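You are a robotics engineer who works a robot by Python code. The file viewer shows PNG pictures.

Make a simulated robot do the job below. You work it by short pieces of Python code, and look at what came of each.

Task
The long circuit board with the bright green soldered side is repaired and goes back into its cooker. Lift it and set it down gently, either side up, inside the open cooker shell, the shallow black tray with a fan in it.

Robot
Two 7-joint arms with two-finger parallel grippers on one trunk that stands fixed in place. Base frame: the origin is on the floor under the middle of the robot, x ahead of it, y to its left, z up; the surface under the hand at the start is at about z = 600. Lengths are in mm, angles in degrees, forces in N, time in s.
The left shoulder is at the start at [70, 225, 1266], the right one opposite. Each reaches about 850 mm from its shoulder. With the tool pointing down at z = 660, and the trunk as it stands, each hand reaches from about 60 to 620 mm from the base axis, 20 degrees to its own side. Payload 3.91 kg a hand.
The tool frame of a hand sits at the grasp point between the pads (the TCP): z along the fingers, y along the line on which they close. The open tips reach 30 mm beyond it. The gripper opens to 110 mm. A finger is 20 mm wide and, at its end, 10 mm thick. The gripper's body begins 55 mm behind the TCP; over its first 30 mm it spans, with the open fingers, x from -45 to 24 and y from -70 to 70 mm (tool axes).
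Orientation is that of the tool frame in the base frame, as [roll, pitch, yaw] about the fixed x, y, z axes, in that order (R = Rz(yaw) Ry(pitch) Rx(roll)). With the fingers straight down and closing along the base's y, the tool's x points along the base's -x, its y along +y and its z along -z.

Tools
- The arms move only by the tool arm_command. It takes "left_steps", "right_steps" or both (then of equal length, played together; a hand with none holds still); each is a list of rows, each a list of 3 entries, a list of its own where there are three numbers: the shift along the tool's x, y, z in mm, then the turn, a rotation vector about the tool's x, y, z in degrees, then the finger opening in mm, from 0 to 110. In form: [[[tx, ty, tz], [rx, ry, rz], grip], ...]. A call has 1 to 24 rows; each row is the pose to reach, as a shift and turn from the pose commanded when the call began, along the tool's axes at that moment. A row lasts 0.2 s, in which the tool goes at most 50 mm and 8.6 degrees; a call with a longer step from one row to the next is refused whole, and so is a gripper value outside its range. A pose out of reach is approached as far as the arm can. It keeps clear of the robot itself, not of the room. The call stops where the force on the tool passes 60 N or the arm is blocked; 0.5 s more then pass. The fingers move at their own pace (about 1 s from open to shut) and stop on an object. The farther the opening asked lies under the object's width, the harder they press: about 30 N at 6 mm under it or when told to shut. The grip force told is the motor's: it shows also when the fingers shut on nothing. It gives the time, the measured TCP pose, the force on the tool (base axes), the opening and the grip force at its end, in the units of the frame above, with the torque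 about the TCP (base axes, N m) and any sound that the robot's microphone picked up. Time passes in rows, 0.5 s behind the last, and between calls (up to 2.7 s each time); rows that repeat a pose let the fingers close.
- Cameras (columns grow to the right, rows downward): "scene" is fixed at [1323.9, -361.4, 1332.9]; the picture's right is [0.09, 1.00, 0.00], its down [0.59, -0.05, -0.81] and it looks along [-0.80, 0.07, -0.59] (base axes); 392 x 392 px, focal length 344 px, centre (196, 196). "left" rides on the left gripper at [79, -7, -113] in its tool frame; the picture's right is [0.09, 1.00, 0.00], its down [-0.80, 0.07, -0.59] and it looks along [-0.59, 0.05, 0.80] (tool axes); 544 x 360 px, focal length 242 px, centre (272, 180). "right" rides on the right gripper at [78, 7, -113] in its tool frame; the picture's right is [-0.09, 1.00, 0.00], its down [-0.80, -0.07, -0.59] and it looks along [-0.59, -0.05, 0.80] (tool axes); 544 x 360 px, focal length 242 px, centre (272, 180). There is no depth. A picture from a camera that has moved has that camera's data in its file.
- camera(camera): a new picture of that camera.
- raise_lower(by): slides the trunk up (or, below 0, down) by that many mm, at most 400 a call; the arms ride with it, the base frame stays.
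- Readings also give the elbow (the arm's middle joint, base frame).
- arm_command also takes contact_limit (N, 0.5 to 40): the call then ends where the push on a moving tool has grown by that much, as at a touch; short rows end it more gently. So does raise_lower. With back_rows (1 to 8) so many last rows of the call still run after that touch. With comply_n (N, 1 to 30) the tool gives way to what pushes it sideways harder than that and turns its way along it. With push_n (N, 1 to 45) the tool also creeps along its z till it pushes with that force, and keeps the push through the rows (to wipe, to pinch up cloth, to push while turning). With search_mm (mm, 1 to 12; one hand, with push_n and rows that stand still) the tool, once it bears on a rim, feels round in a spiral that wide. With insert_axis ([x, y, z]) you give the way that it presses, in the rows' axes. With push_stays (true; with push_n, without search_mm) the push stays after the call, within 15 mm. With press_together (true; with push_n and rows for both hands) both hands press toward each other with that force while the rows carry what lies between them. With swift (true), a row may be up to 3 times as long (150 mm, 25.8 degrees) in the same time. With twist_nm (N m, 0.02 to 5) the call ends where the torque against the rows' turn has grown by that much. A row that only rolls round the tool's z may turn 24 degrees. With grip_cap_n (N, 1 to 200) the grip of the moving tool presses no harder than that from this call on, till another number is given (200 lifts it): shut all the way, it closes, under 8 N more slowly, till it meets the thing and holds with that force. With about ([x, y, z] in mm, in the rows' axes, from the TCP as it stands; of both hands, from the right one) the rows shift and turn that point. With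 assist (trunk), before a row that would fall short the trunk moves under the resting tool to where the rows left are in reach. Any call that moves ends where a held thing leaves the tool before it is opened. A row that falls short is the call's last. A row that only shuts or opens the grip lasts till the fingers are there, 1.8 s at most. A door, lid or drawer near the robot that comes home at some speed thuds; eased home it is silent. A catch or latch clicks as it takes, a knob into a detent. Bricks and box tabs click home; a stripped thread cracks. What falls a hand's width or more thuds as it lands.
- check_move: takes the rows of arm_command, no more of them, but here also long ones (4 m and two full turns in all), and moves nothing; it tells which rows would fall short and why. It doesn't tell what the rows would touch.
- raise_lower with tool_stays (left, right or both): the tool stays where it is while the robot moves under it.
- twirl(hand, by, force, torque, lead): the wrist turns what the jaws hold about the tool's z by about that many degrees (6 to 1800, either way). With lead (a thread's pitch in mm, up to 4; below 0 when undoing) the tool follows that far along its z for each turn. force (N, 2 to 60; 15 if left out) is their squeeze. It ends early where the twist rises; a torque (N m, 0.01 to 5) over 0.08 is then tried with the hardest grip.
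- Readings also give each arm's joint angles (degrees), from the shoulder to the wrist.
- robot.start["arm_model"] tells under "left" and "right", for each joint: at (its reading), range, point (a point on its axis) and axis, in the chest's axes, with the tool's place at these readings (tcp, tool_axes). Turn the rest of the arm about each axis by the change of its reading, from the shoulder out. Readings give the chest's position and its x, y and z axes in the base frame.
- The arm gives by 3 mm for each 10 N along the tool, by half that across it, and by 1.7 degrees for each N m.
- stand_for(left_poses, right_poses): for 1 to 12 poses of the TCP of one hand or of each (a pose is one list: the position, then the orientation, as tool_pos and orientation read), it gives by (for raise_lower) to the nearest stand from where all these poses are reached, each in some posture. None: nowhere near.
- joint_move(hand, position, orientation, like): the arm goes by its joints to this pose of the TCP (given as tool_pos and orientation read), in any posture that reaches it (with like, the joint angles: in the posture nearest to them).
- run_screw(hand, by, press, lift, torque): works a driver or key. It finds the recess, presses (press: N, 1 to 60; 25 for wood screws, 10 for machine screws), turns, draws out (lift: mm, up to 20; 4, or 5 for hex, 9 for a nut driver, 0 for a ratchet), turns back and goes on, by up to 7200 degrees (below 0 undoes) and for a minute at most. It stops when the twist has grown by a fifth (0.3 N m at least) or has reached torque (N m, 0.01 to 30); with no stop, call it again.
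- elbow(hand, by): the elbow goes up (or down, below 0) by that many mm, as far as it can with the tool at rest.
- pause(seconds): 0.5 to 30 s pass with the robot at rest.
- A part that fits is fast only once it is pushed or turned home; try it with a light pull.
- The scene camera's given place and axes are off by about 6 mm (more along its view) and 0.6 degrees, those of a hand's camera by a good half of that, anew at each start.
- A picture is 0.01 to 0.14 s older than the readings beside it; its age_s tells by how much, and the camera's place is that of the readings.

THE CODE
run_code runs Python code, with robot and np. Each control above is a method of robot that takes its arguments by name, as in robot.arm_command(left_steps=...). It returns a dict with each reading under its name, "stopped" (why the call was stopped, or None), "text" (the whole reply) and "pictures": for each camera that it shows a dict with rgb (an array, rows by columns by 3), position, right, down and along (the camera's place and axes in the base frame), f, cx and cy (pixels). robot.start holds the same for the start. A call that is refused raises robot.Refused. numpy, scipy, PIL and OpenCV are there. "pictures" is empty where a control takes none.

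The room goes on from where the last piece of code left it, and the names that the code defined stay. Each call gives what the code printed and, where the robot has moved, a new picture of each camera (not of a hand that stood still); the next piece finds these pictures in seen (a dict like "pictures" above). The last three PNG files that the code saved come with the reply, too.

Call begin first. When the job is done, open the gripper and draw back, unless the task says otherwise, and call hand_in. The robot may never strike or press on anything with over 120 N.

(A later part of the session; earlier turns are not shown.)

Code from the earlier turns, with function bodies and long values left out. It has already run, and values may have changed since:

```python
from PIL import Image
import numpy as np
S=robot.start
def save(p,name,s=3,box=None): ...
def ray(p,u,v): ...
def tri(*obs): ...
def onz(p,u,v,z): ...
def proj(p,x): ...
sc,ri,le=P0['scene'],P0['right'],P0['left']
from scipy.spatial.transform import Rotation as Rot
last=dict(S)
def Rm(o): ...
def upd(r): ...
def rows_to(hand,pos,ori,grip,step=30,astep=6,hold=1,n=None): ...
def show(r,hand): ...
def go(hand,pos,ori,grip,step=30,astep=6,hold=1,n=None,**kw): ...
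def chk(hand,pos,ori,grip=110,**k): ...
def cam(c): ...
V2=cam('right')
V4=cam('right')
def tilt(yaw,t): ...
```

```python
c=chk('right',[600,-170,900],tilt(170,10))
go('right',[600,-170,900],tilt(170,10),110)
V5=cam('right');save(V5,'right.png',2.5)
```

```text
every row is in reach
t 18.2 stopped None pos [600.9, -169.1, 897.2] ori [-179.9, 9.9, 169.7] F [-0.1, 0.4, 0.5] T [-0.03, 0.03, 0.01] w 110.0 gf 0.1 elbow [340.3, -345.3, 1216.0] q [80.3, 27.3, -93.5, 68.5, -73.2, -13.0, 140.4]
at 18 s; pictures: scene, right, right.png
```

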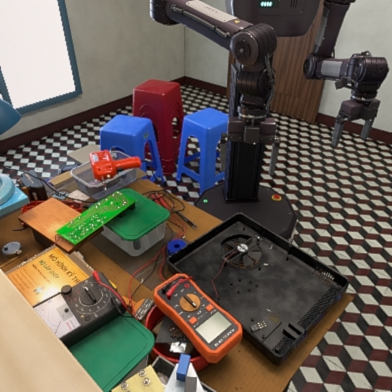

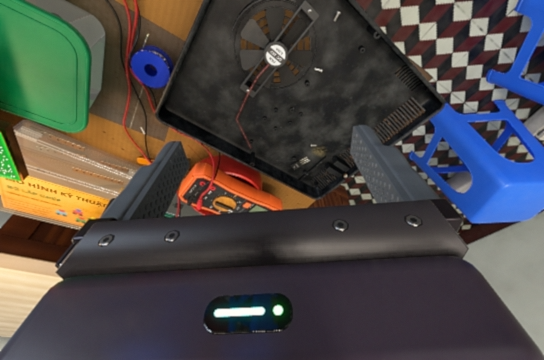

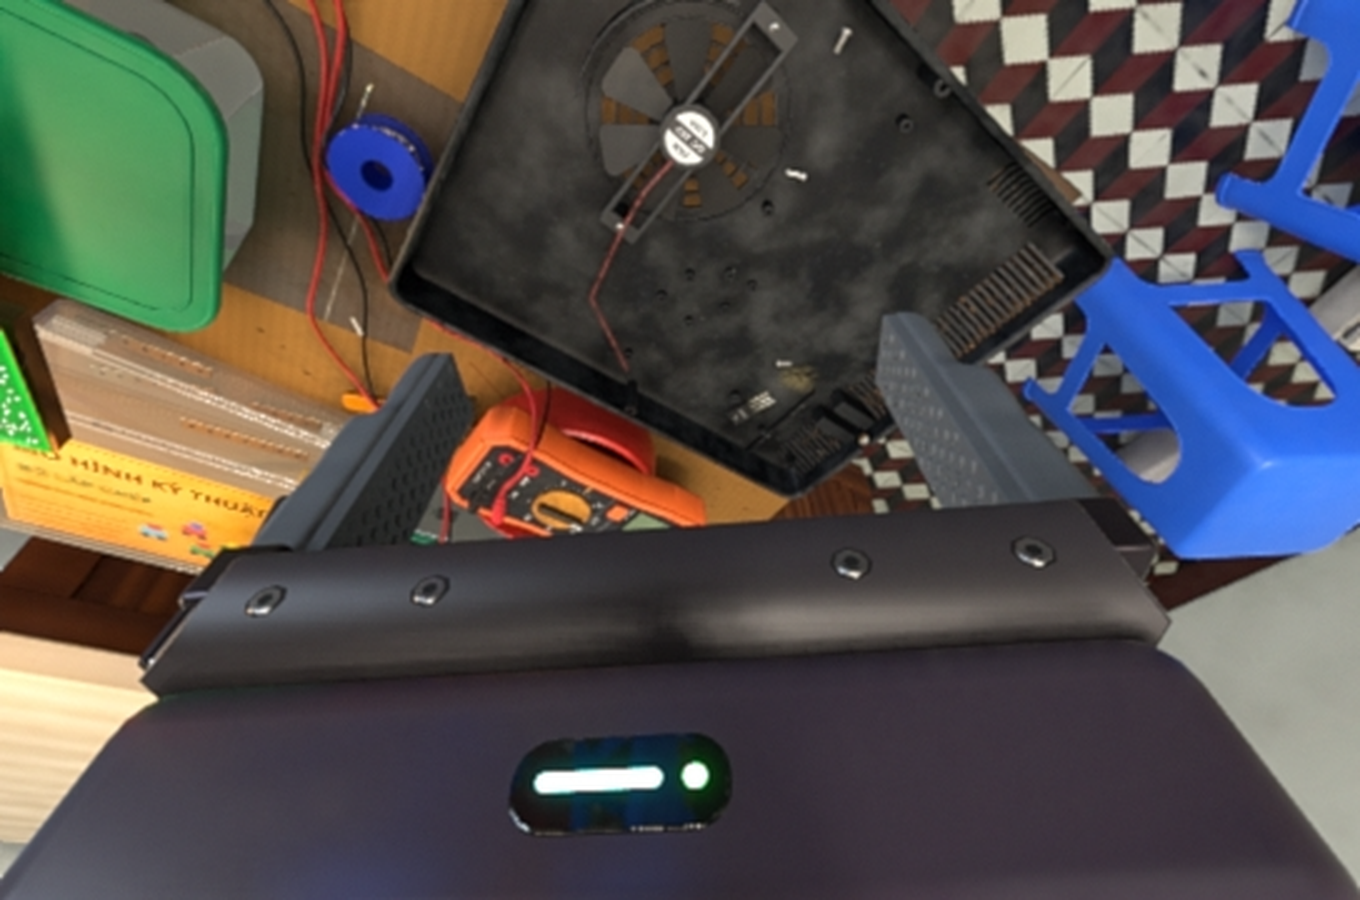

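```python
import cv2
def ortho(p,z,x0,x1,y0,y1,s=3,gain=1.0,name=None,grid=50):
    # picture: x up, y to the left
    xs=np.arange(x1,x0,-1/s);ys=np.arange(y1,y0,-1/s)
    X,Y=np.meshgrid(xs,ys,indexing='ij');P=np.stack([X,Y,np.full_like(X,z)],-1)-p['position']
    d=P@p['along'];u=p['cx']+p['f']*(P@p['right'])/d-0.5;v=p['cy']+p['f']*(P@p['down'])/d-0.5
    im=cv2.remap(np.asarray(p['rgb']).astype(np.uint8),u.astype(np.float32),v.astype(np.float32),cv2.INTER_CUBIC)
    im=(255*(im/255.)**(1/gain)).astype(np.uint8).copy()
    if grid:
        for x in range(int(np.ceil(x0/grid)*grid),int(x1),grid):
            r=int((x1-x)*s);cv2.putText(im,str(x),(2,r),0,0.5,(255,255,0),1)
            for y in range(int(np.ceil(y0/grid)*grid),int(y1),grid):
                c=int((y1-y)*s);cv2.drawMarker(im,(c,r),(0,255,255),cv2.MARKER_CROSS,8,1)
        for y in range(int(np.ceil(y0/grid)*grid),int(y1),grid):
            cv2.putText(im,str(y),(int((y1-y)*s)-15,14),0,0.5,(255,255,0),1)
    if name: Image.fromarray(im).save(name)
    return im
for pos,yaw,t in [([680,-90,790],150,15),([660,-100,800],150,12)]:
    print(pos,yaw,t);c=chk('right',pos,tilt(yaw,t))
    if 'every row' in c['text']:
        go('right',pos,tilt(yaw,t),110);break
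V6=cam('right');save(V6,'right.png',2.5)
_=ortho(V5,605,460,1000,-420,120,2,1.8,'o5.png')
_=ortho(V6,605,460,1000,-420,120,2,1.8,'o6.png')
```

```text
[680, -90, 790] 150 15
every row is in reach
t 20.6 stopped None pos [682.3, -87.4, 789.8] ori [-179.6, 14.8, 150.3] F [0.5, -0.5, 0.6] T [0.0, -0.04, 0.01] w 110.0 gf 0.1 elbow [331.3, -160.6, 1141.4] q [61.6, -10.4, -34.4, 6.0, -21.7, -54.5, 76.6]
at 21 s; pictures: scene, right, right.png, o5.png, o6.png
```

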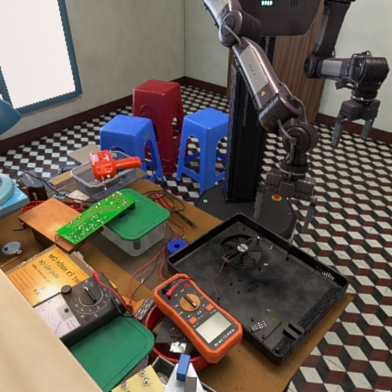

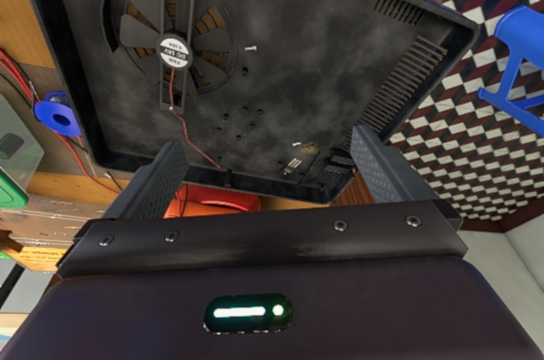

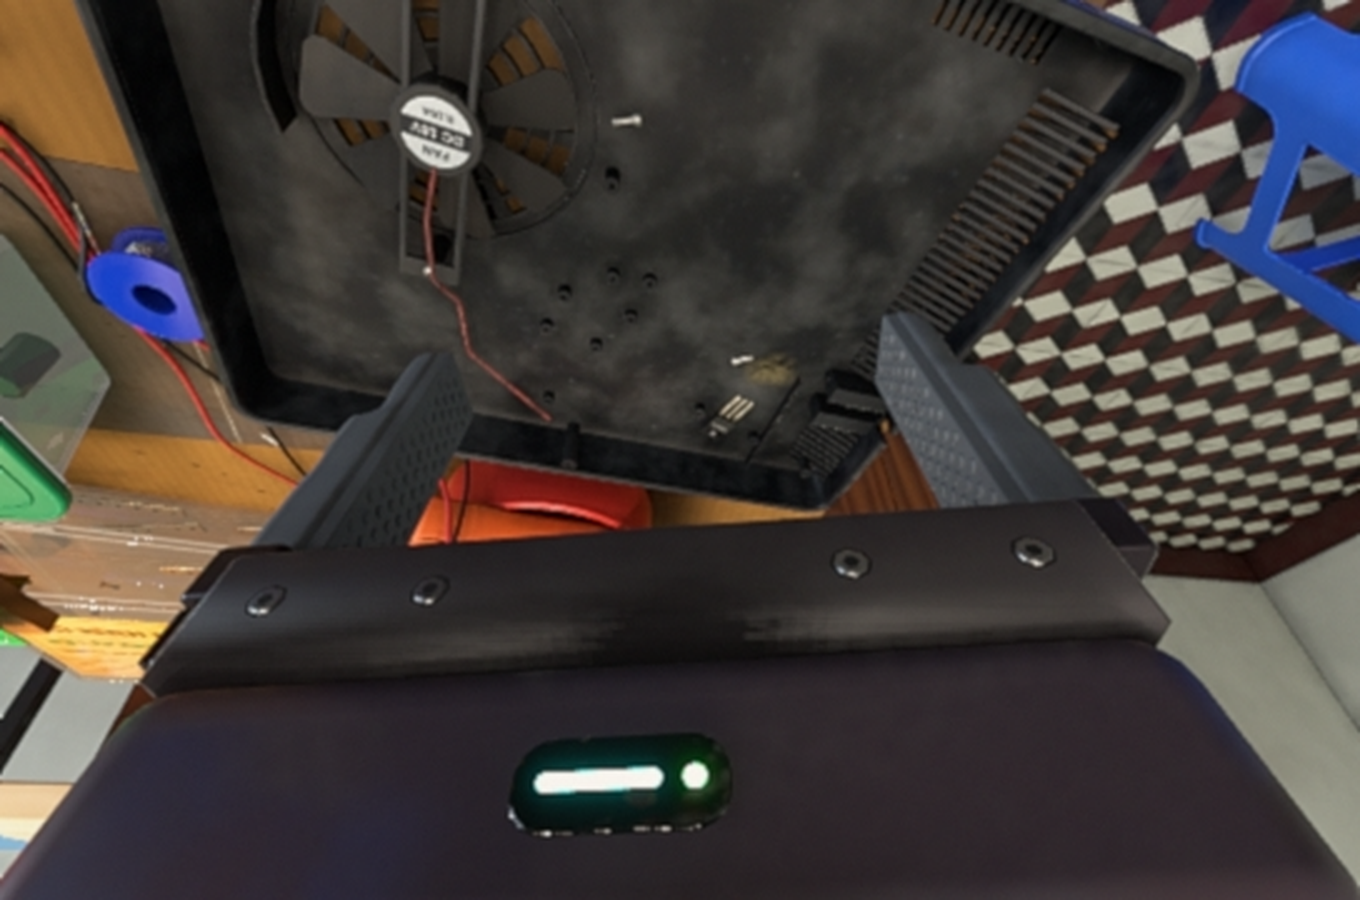

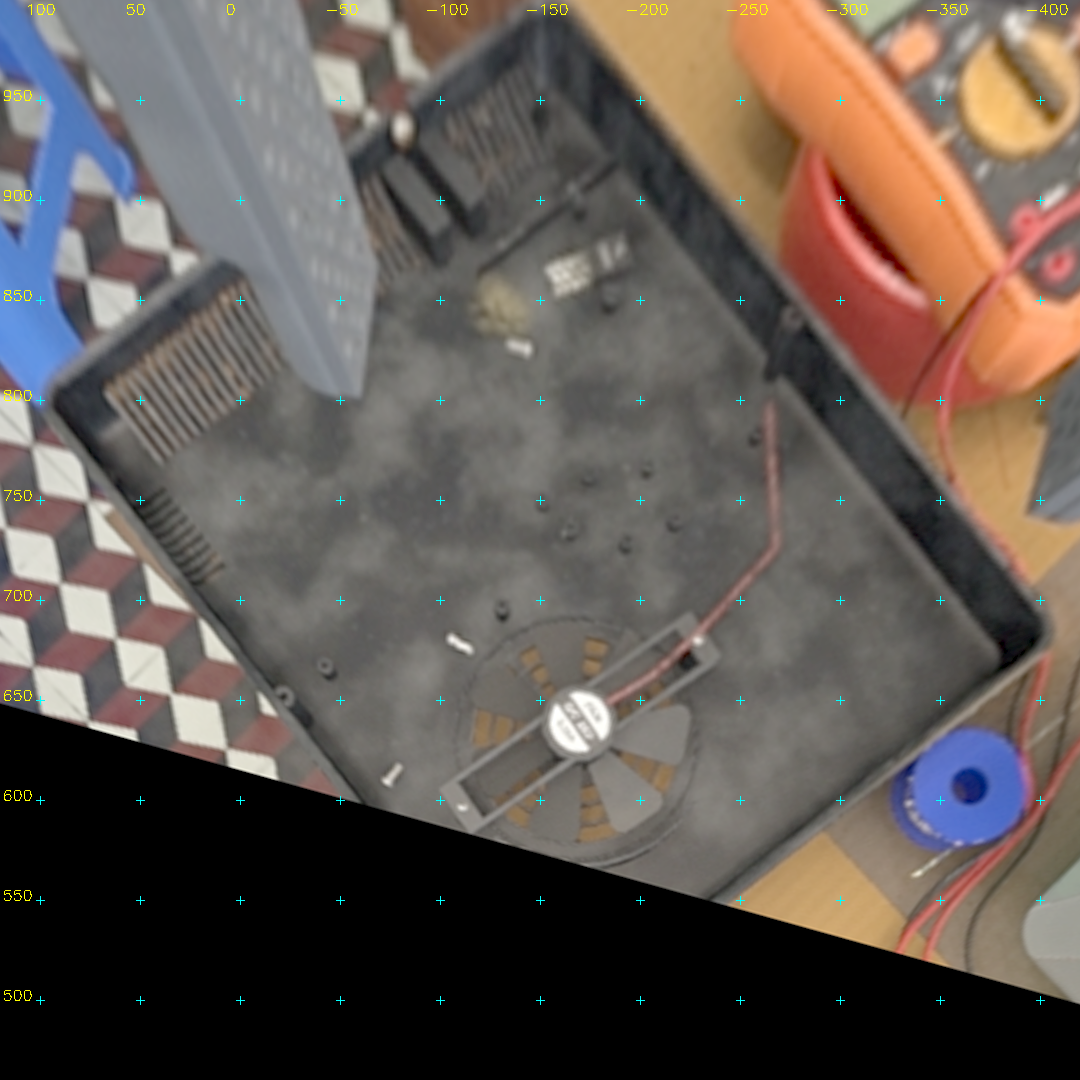

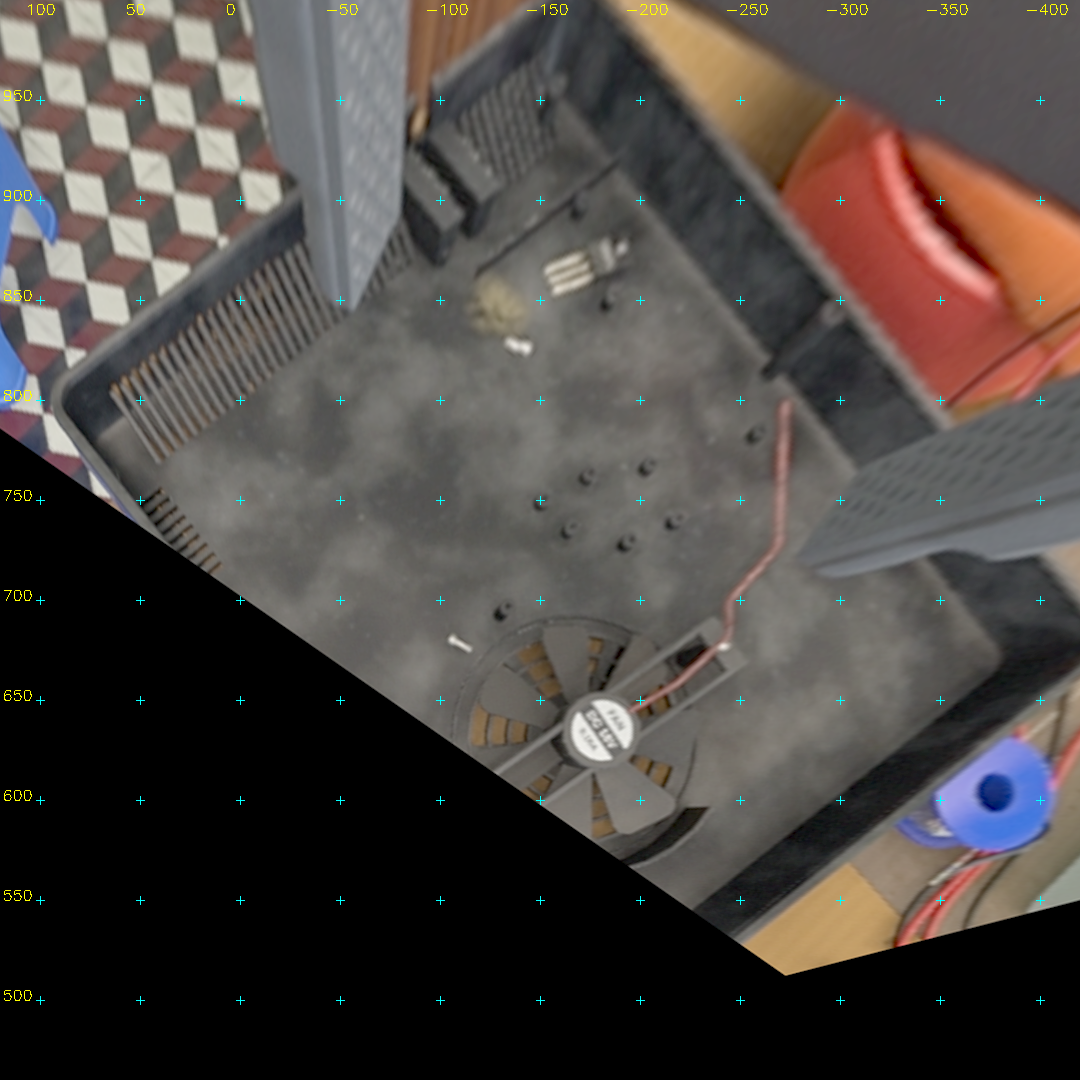

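```python
print('screw',tri((V5,796/2.5,175/2.5),(V6,627/2.5,121/2.5)), tri((V5,784/2.5,364/2.5),(V6,741/2.5,360/2.5)))
print('fan hub',tri((V5,690/2.5,137/2.5),(V6,436/2.5,132/2.5)))
print('rim corner +y',tri((V5,1113/2.5,255/2.5),(V6,1195/2.5,68/2.5),(sc,1045/3,845/3)))
print('rim corner -y',tri((V5,392/2.5,292/2.5),(V6,240/2.5,415/2.5)))
print('rim corner +x',tri((V5,793/2.5,497/2.5),(V6,824/2.5,509/2.5)))
print('post',tri((V5,768/2.5,206/2.5),(V6,612/2.5,181/2.5)))
def eul(R): return [float(a) for a in R.as_euler('xyz',degrees=True).round(2)]
for cx,cy,ang in [(765,-95,-50),(765,-95,-42)]:
  a=np.array([np.cos(np.radians(ang)),np.sin(np.radians(ang)),0])
  for off in (0,20):
    for t in (0,15,25,35):
        R=tilt(180+ang,t)
        g=np.array([cx,cy,628])-off*a
        tcp=g-18*R.apply([0,0,1])
        w=tcp-190*R.apply([0,0,1])
        r=robot.stand_for(right_poses=[list(map(float,tcp))+eul(R)])
        print(ang,off,t,tcp.round(),'wrist dist',np.hypot(w[0]-70,w[1]+225).round(),r['text'][:150])
```

```text
screw (array([ 678.6, -110.1,  604.3]), [0.0, 0.0]) (array([ 826.9, -139.5,  605.2]), [0.0, 0.0])
fan hub (array([ 630.9, -167.8,  627.5]), [0.3, 0.3])
rim corner +y (array([776.3,  81.4, 629.7]), [1.4, 0.7, 1.8])
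rim corner -y (array([ 665.6, -380.6,  641.7]), [0.2, 0.2])
rim corner +x (array([ 970.6, -154.5,  630.4]), [1.4, 1.4])
post (array([ 693.3, -130.8,  607.2]), [1.0, 1.0])
-50 0 0 [765. -95. 646.] wrist dist 707.0 by: None
-50 0 15 [762. -91. 645.] wrist dist 682.0 by: None
-50 0 25 [760. -89. 644.] wrist dist 668.0 by: None
-50 0 35 [758. -87. 643.] wrist dist 657.0 by: None
-50 20 0 [752. -80. 646.] wrist dist 697.0 by: None
-50 20 15 [749. -76. 645.] wrist dist 674.0 by: None
-50 20 25 [747. -74. 644.] wrist dist 661.0 by: None
-50 20 35 [746. -72. 643.] wrist dist 650.0 by: None
-42 0 0 [765. -95. 646.] wrist dist 707.0 by: None
-42 0 15 [762. -92. 645.] wrist dist 676.0 by: None
-42 0 25 [759. -90. 644.] wrist dist 657.0 by: None
-42 0 35 [757. -88. 643.] wrist dist 642.0 by: None
-42 20 0 [750. -82. 646.] wrist dist 695.0 by: None
-42 20 15 [747. -79. 645.] wrist dist 665.0 by: None
-42 20 25 [744. -77. 644.] wrist dist 647.0 by: None
-42 20 35 [742. -75. 643.] wrist dist 632.0 by: None
at 21 s; pictures: scene
```

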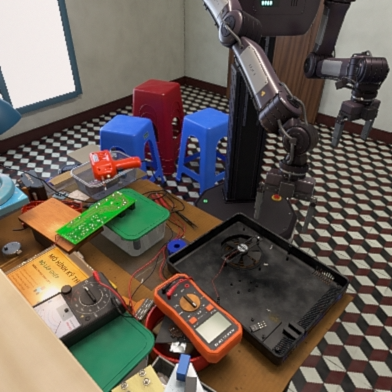

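```python
AM=S['arm_model']
def fk(hand,q,dz=0,full=False):
    m=AM[hand];T=np.eye(4);pts=[]
    for i in range(7):
        a=np.array(m['axis'][i],float);a/=np.linalg.norm(a);p=np.array(m['point'][i],float)
        pts.append((T@np.r_[p,1])[:3])
        R=Rot.from_rotvec(a*np.radians(q[i]-m['at'][i])).as_matrix()
        Ti=np.eye(4);Ti[:3,:3]=R;Ti[:3,3]=p-R@p;T=T@Ti
    C=np.array(S['chest axes']).T;c=np.array(S['chest position'])+[0,0,dz]
    pos=C@(T@np.r_[m['tcp'],1])[:3]+c
    Rr=C@T[:3,:3]@np.array(m['tool_axes']).T
    if full: return pos,Rr,[C@p+c for p in pts]
    return pos,Rr
p,Rr,pts=fk('right',last['right_joint angles'],full=True);print(p,eul(Rot.from_matrix(Rr)),np.round(pts),last['right_tool_pos'],last['right_orientation'],last['chest position'])
for x in (600,640,660,680,700,720,740,760):
    out=[]
    for yaw,t in ((130,0),(130,25),(180,25),(180,40),(-50,-25)):
        r=robot.stand_for(right_poses=[[x,-100,645]+eul(tilt(yaw,t))]);out.append(r['text'])
    print(x,out)
```

```text
[679.58270123 -88.73060554 794.49045504] [-179.78, 15.09, 150.33] [[  70. -155. 1267.]
 [  70. -225. 1267.]
 [ 148. -209. 1225.]
 [ 336. -160. 1142.]
 [ 586. -103. 1017.]
 [ 637.  -64.  978.]
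 [ 649.  -71.  925.]] [682.3, -87.4, 789.8] [-179.6, 14.8, 150.3] [5.4, 0.1, 1265.2]
600 ['by: -300.0', 'by: -400.0', 'by: -200.0', 'by: -200.0', 'by: -300.0']
640 ['by: -400.0', 'by: -400.0', 'by: -300.0', 'by: -300.0', 'by: -400.0']
660 ['by: -400.0', 'by: -400.0', 'by: -400.0', 'by: -300.0', 'by: -400.0']
680 ['by: -400.0', 'by: -400.0', 'by: -400.0', 'by: -300.0', 'by: -400.0']
700 ['by: None', 'by: -400.0', 'by: -400.0', 'by: -400.0', 'by: -400.0']
720 ['by: None', 'by: None', 'by: -400.0', 'by: -400.0', 'by: None']
740 ['by: None', 'by: None', 'by: -400.0', 'by: -400.0', 'by: None']
760 ['by: None', 'by: None', 'by: -400.0', 'by: -400.0', 'by: None']
at 21 s; pictures: scene
```

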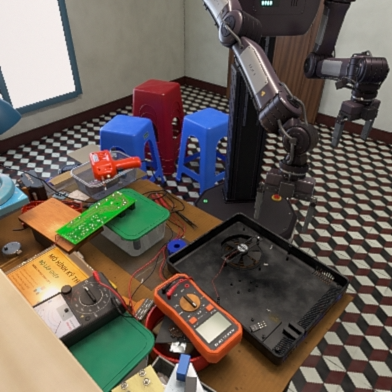

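```python
print('stool feet',onz(V5,1225/2.5,190/2.5,0),onz(V5,1250/2.5,255/2.5,0),onz(V5,1030/2.5,390/2.5,0),'top',onz(V5,1255/2.5,465/2.5,450))
print('gun top',tri((sc,300/3,470/3),(V4,300/2.5,200/2.5)),'handle end',tri((sc,420/3,480/3),(ri,740/2.5,0)))
chk('right',[580,-200,900],tilt(160,10))
go('right',[580,-200,900],tilt(160,10),110)
chk('right',[540,-400,880],tilt(140,10))
go('right',[540,-400,880],tilt(140,10),110)
V7=cam('right');save(V7,'right.png',2.5)
```

```text
stool feet [1164.5  628.5    0. ] [1311.   715.9    0. ] [1545.9  375.1    0. ] top [1307.1  457.7  450. ]
gun top (array([ 267.9, -604. ,  742.7]), [3.8, 3.8]) handle end (array([ 280. , -466. ,  727.4]), [0.6, 0.6])
every row is in reach
t 22.8 stopped None pos [576.7, -204.2, 900.5] ori [179.7, 10.1, 159.8] F [0.7, 0.7, -0.3] T [0.0, -0.02, 0.0] w 110.0 gf 0.0 elbow [309.2, -374.2, 1158.0] q [64.3, 33.3, -67.2, 73.7, -84.4, -30.8, 143.5]
every row is in reach
t 24.9 stopped None pos [540.8, -400.0, 881.0] ori [179.9, 10.0, 140.0] F [0.3, -0.1, 1.4] T [0.0, -0.02, 0.0] w 110.0 gf 0.1 elbow [234.6, -463.3, 1196.6] q [66.4, 56.8, -77.5, 76.1, -73.6, -18.7, 145.4]
at 25 s; pictures: scene, right, right.png
```

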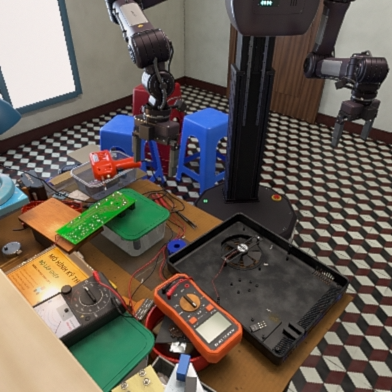

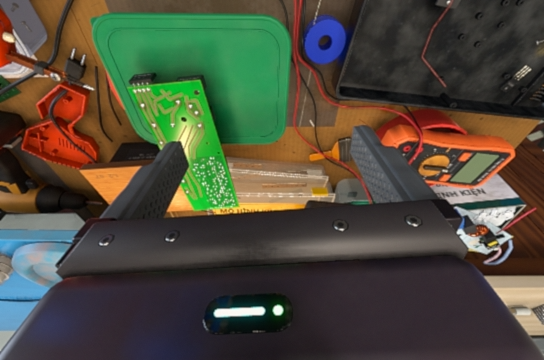

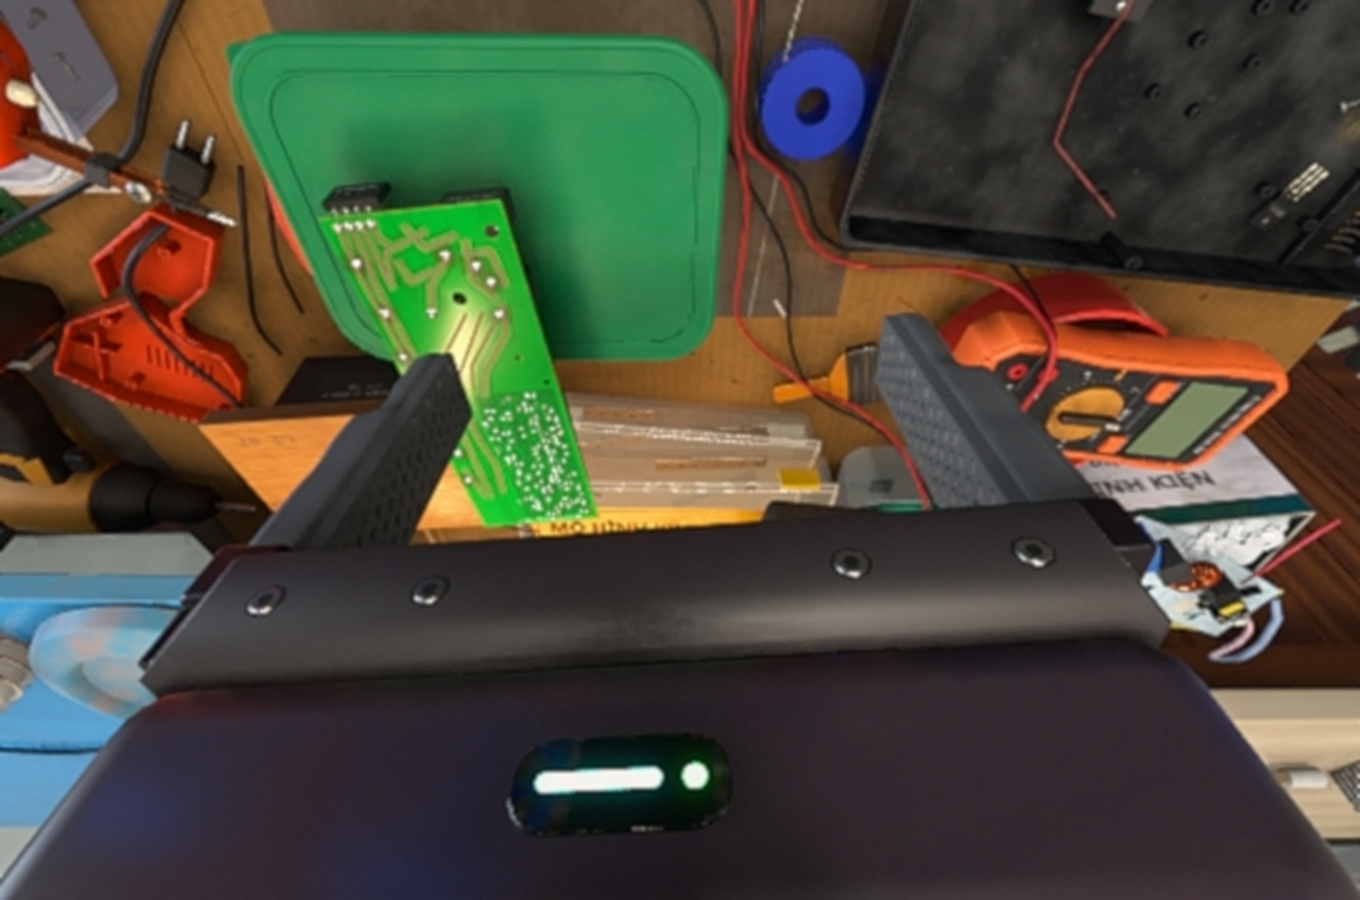

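```python
print('n-y',tri((ri,645/2.5,365/2.5),(V4,678/2.5,311/2.5),(V7,320/2.5,215/2.5)))
print('n+y',tri((ri,750/2.5,425/2.5),(V4,818/2.5,299/2.5),(V7,500/2.5,200/2.5)))
print('f-y',tri((V2,842/2.5,252/2.5),(V7,485/2.5,526/2.5),(sc,10+367/8,170+492/8)))
print('f+y',tri((V2,955/2.5,233/2.5),(V7,597/2.5,516/2.5),(sc,10+525/8,170+597/8)))
chk('right',[490,-508,820],tilt(140,25))
go('right',[490,-508,820],tilt(140,25),110)
V8=cam('right');save(V8,'right.png',2.5)
```

```text
n-y (array([ 448.2, -526.5,  719.5]), [3.7, 2.6, 1.7])
n+y (array([ 499.7, -464.6,  719.1]), [2.1, 1.8, 0.4])
f-y (array([ 620.1, -670.8,  718.7]), [1.6, 1.3, 0.9])
f+y (array([ 673. , -610.2,  718.8]), [2.0, 1.8, 0.3])
every row is in reach
t 26.4 stopped None pos [489.6, -506.3, 818.8] ori [-180.0, 24.8, 140.0] F [0.8, -0.5, -0.3] T [0.02, 0.05, 0.0] w 110.0 gf 0.1 elbow [155.3, -506.3, 1202.2] q [52.4, 72.8, -81.8, 84.8, -43.3, -26.2, 133.8]
at 26 s; pictures: scene, right, right.png
```

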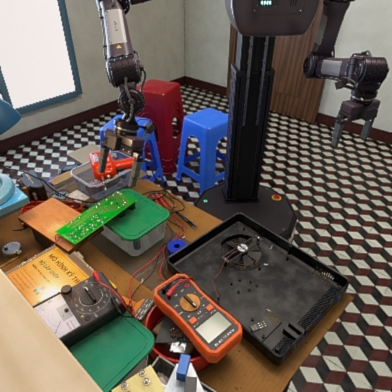

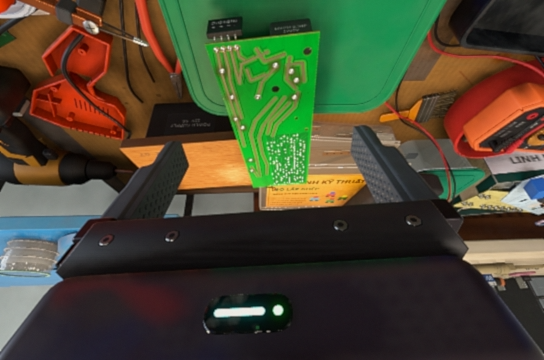

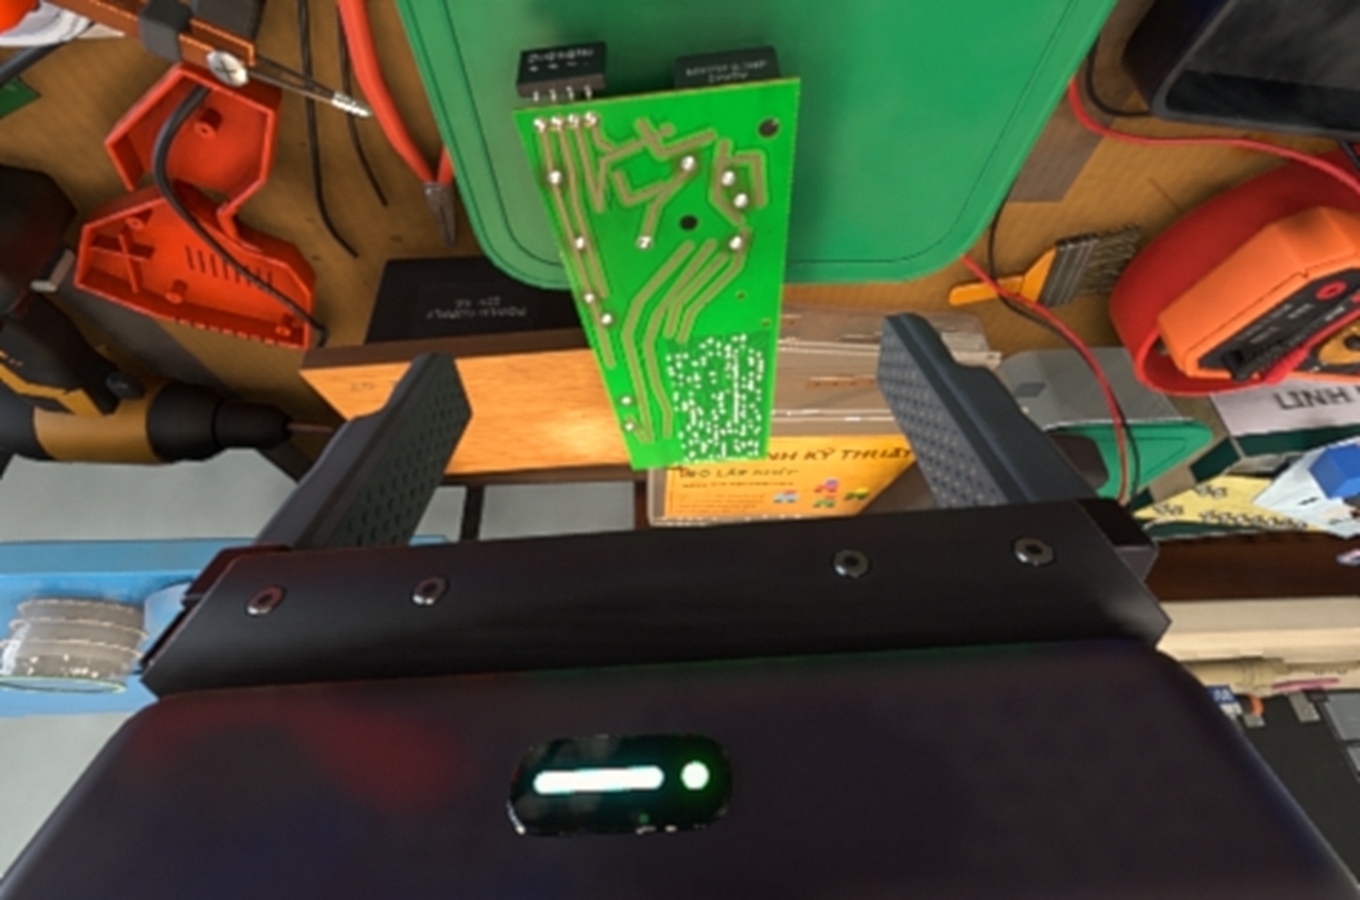

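```python
c1=tri((V8,513/2.5,112/2.5),(V4,678/2.5,311/2.5),(V7,320/2.5,215/2.5));c2=tri((V8,800/2.5,78/2.5),(V4,818/2.5,299/2.5),(V7,500/2.5,200/2.5))
c3=tri((V8,633/2.5,469/2.5),(V7,485/2.5,526/2.5),(sc,10+367/8,170+492/8));c4=tri((V8,768/2.5,459/2.5),(V7,597/2.5,516/2.5),(sc,10+525/8,170+597/8))
print(c1,c2,c3,c4)
cs=[onz(V8,u/2.5,v/2.5,719.5) for u,v in [(513,112),(800,78),(633,469),(768,459)]];print(cs)
N=(cs[0]+cs[1])/2;F=(cs[2]+cs[3])/2;L=np.linalg.norm(F-N);A=(F-N)/L;B=np.array([-A[1],A[0],0]);print(N,F,L,np.degrees(np.arctan2(A[1],A[0])),np.linalg.norm(cs[0]-cs[1]),np.linalg.norm(cs[2]-cs[3]))
def ab(p): d=np.array(p)-N;return np.round([d@A,d@B,p[2]],1)
w=tri((V8,302/2.5,369/2.5),(V7,202/2.5,424/2.5),(V4,493/2.5,479/2.5));print('wood corner',w,ab(w[0]))
print('wood edge',ab(onz(V8,590/2.5,349/2.5,w[0][2])))
w=tri((V8,521/2.5,50/2.5),(V7,335/2.5,186/2.5));print('rect low corner',w,ab(w[0]))
w=tri((V8,773/2.5,47/2.5),(V7,508/2.5,188/2.5));print('cap low corner',w,ab(w[0]))
for z in (685,690,695): print('lid edge',z,ab(onz(V8,800/2.5,283/2.5,z)),ab(onz(V7,600/2.5,359/2.5,z)),ab(onz(V4,850/2.5,427/2.5,z)), ab(onz(V7,726/2.5,150/2.5,z)),ab(onz(V4,977/2.5,240/2.5,z)))
save(V8,'r8.png',6,(190,5,340,200))
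```

```text
(array([ 447.5, -527.8,  716. ]), [1.4, 1.0, 0.6]) (array([ 499.3, -464.2,  718.2]), [0.4, 0.9, 0.6]) (array([ 620.6, -670.8,  720. ]), [0.5, 0.7, 0.1]) (array([ 673.2, -609.4,  718.5]), [1.4, 1.5, 0.8])
[array([ 447.6, -526.9,  719.5]), array([ 498.9, -463.9,  719.5]), array([ 621.3, -672.3,  719.5]), array([ 673.8, -608.7,  719.5])]
[ 473.25 -495.4   719.5 ] [ 647.55 -640.5   719.5 ] 226.79175470020948 -39.776459029303425 81.24463059181201 82.46944888866415
wood corner (array([ 448.1, -725.5,  700.4]), [0.8, 0.4, 0.8]) [ 127.9 -192.9  700.4]
wood edge [132.3 -47.9 700.4]
rect low corner (array([ 445.1, -522.5,  697.1]), [0.1, 0.1]) [ -4.3 -38.8 697.1]
cap low corner (array([ 502.3, -471.6,  689.3]), [0.2, 0.2]) [  7.1  36.9 689.3]
lid edge 685 [115.9  55.3 685. ] [114.8  60.3 685. ] [115.4  74.7 685. ] [  1.7 140.3 685. ] [-15.3 140.8 685. ]
lid edge 690 [110.6  54.2 690. ] [111.   61.3 690. ] [111.7  73.3 690. ] [-1.000e-01  1.399e+02  6.900e+02] [-17.  138.6 690. ]
lid edge 695 [105.2  53.1 695. ] [107.2  62.4 695. ] [108.2  71.9 695. ] [ -2.  139.7 695. ] [-18.8 136.2 695. ]
at 26 s; pictures: r8.png
```

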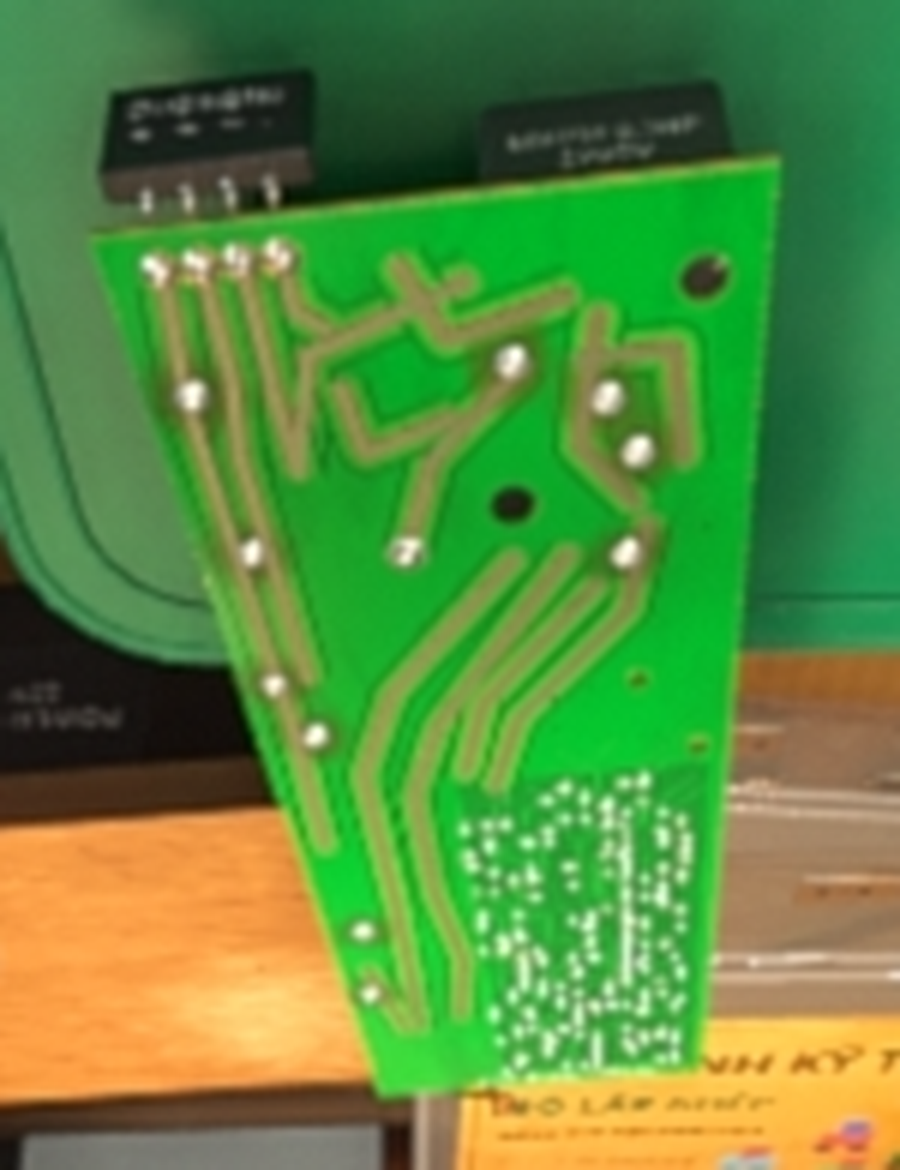

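```python
YAW=180+np.degrees(np.arctan2(A[1],A[0]));RG=tilt(YAW,35)
G=N+92*A;G[2]=718.0
TG=G-16*RG.apply([0,0,1]);print(YAW,G,TG)
chk('right',TG+[0,0,40],RG);chk('right',TG,RG)
go('right',TG+[0,0,40],RG,110,step=20,hold=2)
V9=cam('right');save(V9,'right.png',2.5)
```

```text
140.22354097069658 [ 543.95627423 -554.26104642  718.        ] [ 536.903152   -548.38951437  731.10643271]
every row is in reach
every row is in reach
t 27.8 stopped None pos [537.1, -549.4, 771.7] ori [-180.0, 35.1, 140.2] F [0.0, -0.3, 0.4] T [0.03, 0.0, -0.02] w 110.0 gf 0.0 elbow [189.1, -484.2, 1171.9] q [50.7, 63.4, -88.0, 67.7, -24.3, -25.9, 125.2]
at 28 s; pictures: scene, right, right.png
```

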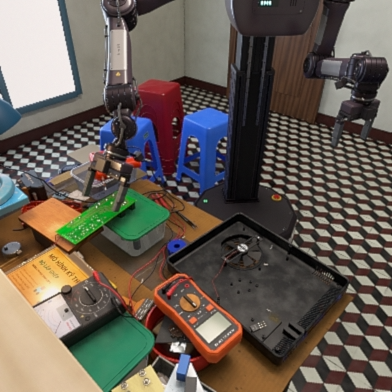

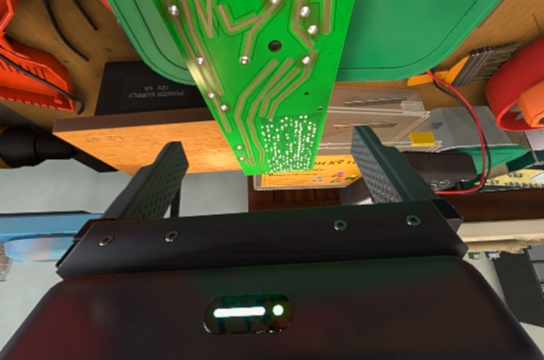

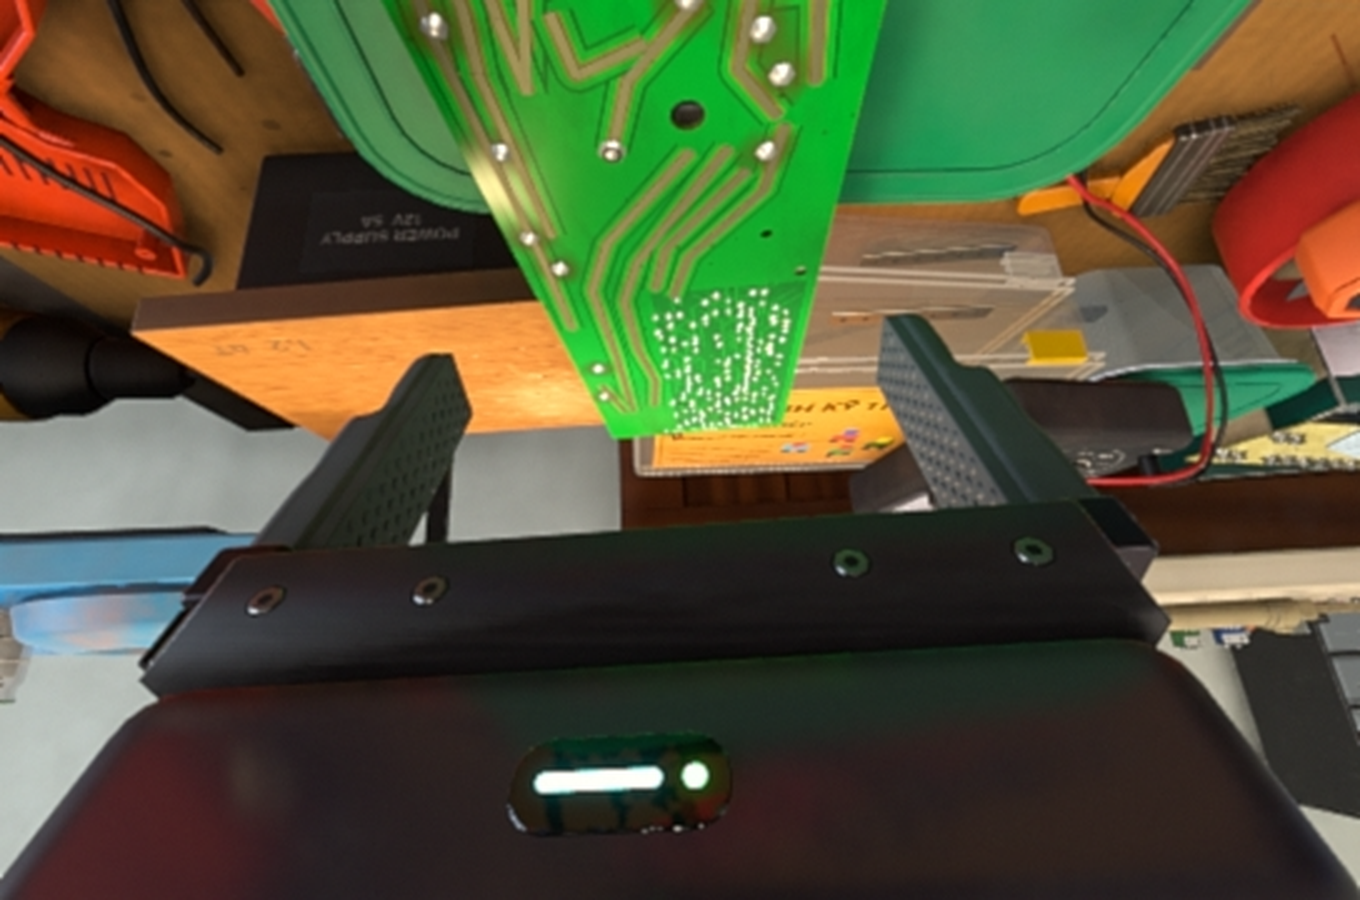

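```python
def tool(hand='right'): return np.array(last[hand+'_tool_pos'],float),Rm(last[hand+'_orientation'])
p,R=tool()
for t,seenpx in [((10,-55,30),(452,354)),((-10,-55,30),(472,412)),((10,55,30),(884,316)),((-10,55,30),(877,380))]:
    print(t,(proj(V9,p+R.apply(t))*2.5).round(),seenpx)
for uv in [(383,0),(470,170),(540,302),(612,438),(886,0),(846,170),(815,300),(783,425)]:
    q=onz(V9,uv[0]/2.5,uv[1]/2.5,718.7);print(uv,ab(q),R.inv().apply(q-p).round(1))
for a,b in [((687,114),(689,222)),((612,151),(645,242)),((766,151),(736,243)),((500,152),(580,243)),((766,233),(741,295))]:
    w=tri((V9,a[0]/2.5,a[1]/2.5),(V8,b[0]/2.5,b[1]/2.5));print(w,ab(w[0]))
```

```text
(10, -55, 30) [470. 355.] (452, 354)
(-10, -55, 30) [491. 418.] (472, 412)
(10, 55, 30) [890. 321.] (884, 316)
(-10, 55, 30) [881. 389.] (877, 380)
(383, 0) [ 17.4 -40.3 718.7] [ 84.6 -39.6   5.3]
(470, 170) [ 53.2 -40.8 718.7] [ 55.4 -40.2  25.9]
(540, 302) [105.2 -41.  718.7] [ 12.8 -40.3  55.8]
(612, 438) [226.5 -41.3 718.7] [-86.5 -40.6 125.5]
(886, 0) [ 26.2  40.5 718.7] [77.5 41.2 10.3]
(846, 170) [ 63.6  40.9 718.7] [46.9 41.6 31.8]
(815, 300) [116.6  41.4 718.7] [ 3.5 42.1 62.3]
(783, 425) [225.7  41.4 718.7] [-85.8  42.1 125.1]
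(array([ 522.9, -528.5,  702.6]), [0.1, 0.1]) [ 59.3   6.3 702.6]
(array([ 510.2, -539.8,  713.8]), [0.2, 0.2]) [ 56.8 -10.5 713.8]
(array([ 535.7, -517. ,  713.2]), [0.2, 0.2]) [ 61.8  23.4 713.2]
(array([ 491.1, -553.7,  717.3]), [0.4, 0.4]) [ 51.  -33.4 717.3]
(array([ 557.7, -533. ,  714. ]), [0.0, 0.0]) [ 89.   25.1 714. ]
at 28 s; pictures: none, as the robot has not moved
```

```python
TG2=TG+3*B+[0,0,-2]
go('right',TG2+[0,0,30],RG,110,step=10)
r=go('right',TG2,RG,110,step=5,hold=3,contact_limit=5)
V10=cam('right');save(V10,'right.png',2.5)
save(cam('scene'),'scene_b.png',7,(20,130,190,270))
```

```text
t 29.1 stopped None pos [538.7, -545.4, 758.1] ori [-180.0, 35.1, 140.2] F [0.1, 0.0, -0.6] T [0.01, -0.01, 0.01] w 110.0 gf 0.0 elbow [193.0, -478.1, 1160.9] q [49.5, 61.4, -88.1, 65.2, -23.0, -25.5, 124.9]
t 31.1 stopped None pos [539.4, -548.5, 730.9] ori [-180.0, 35.1, 140.2] F [-0.1, -0.5, -0.4] T [-0.01, -0.01, -0.01] w 110.0 gf 0.0 elbow [202.7, -465.5, 1142.7] q [47.1, 57.0, -88.3, 58.5, -19.9, -23.3, 123.8]
at 31 s; pictures: scene, right, right.png, scene_b.png
```

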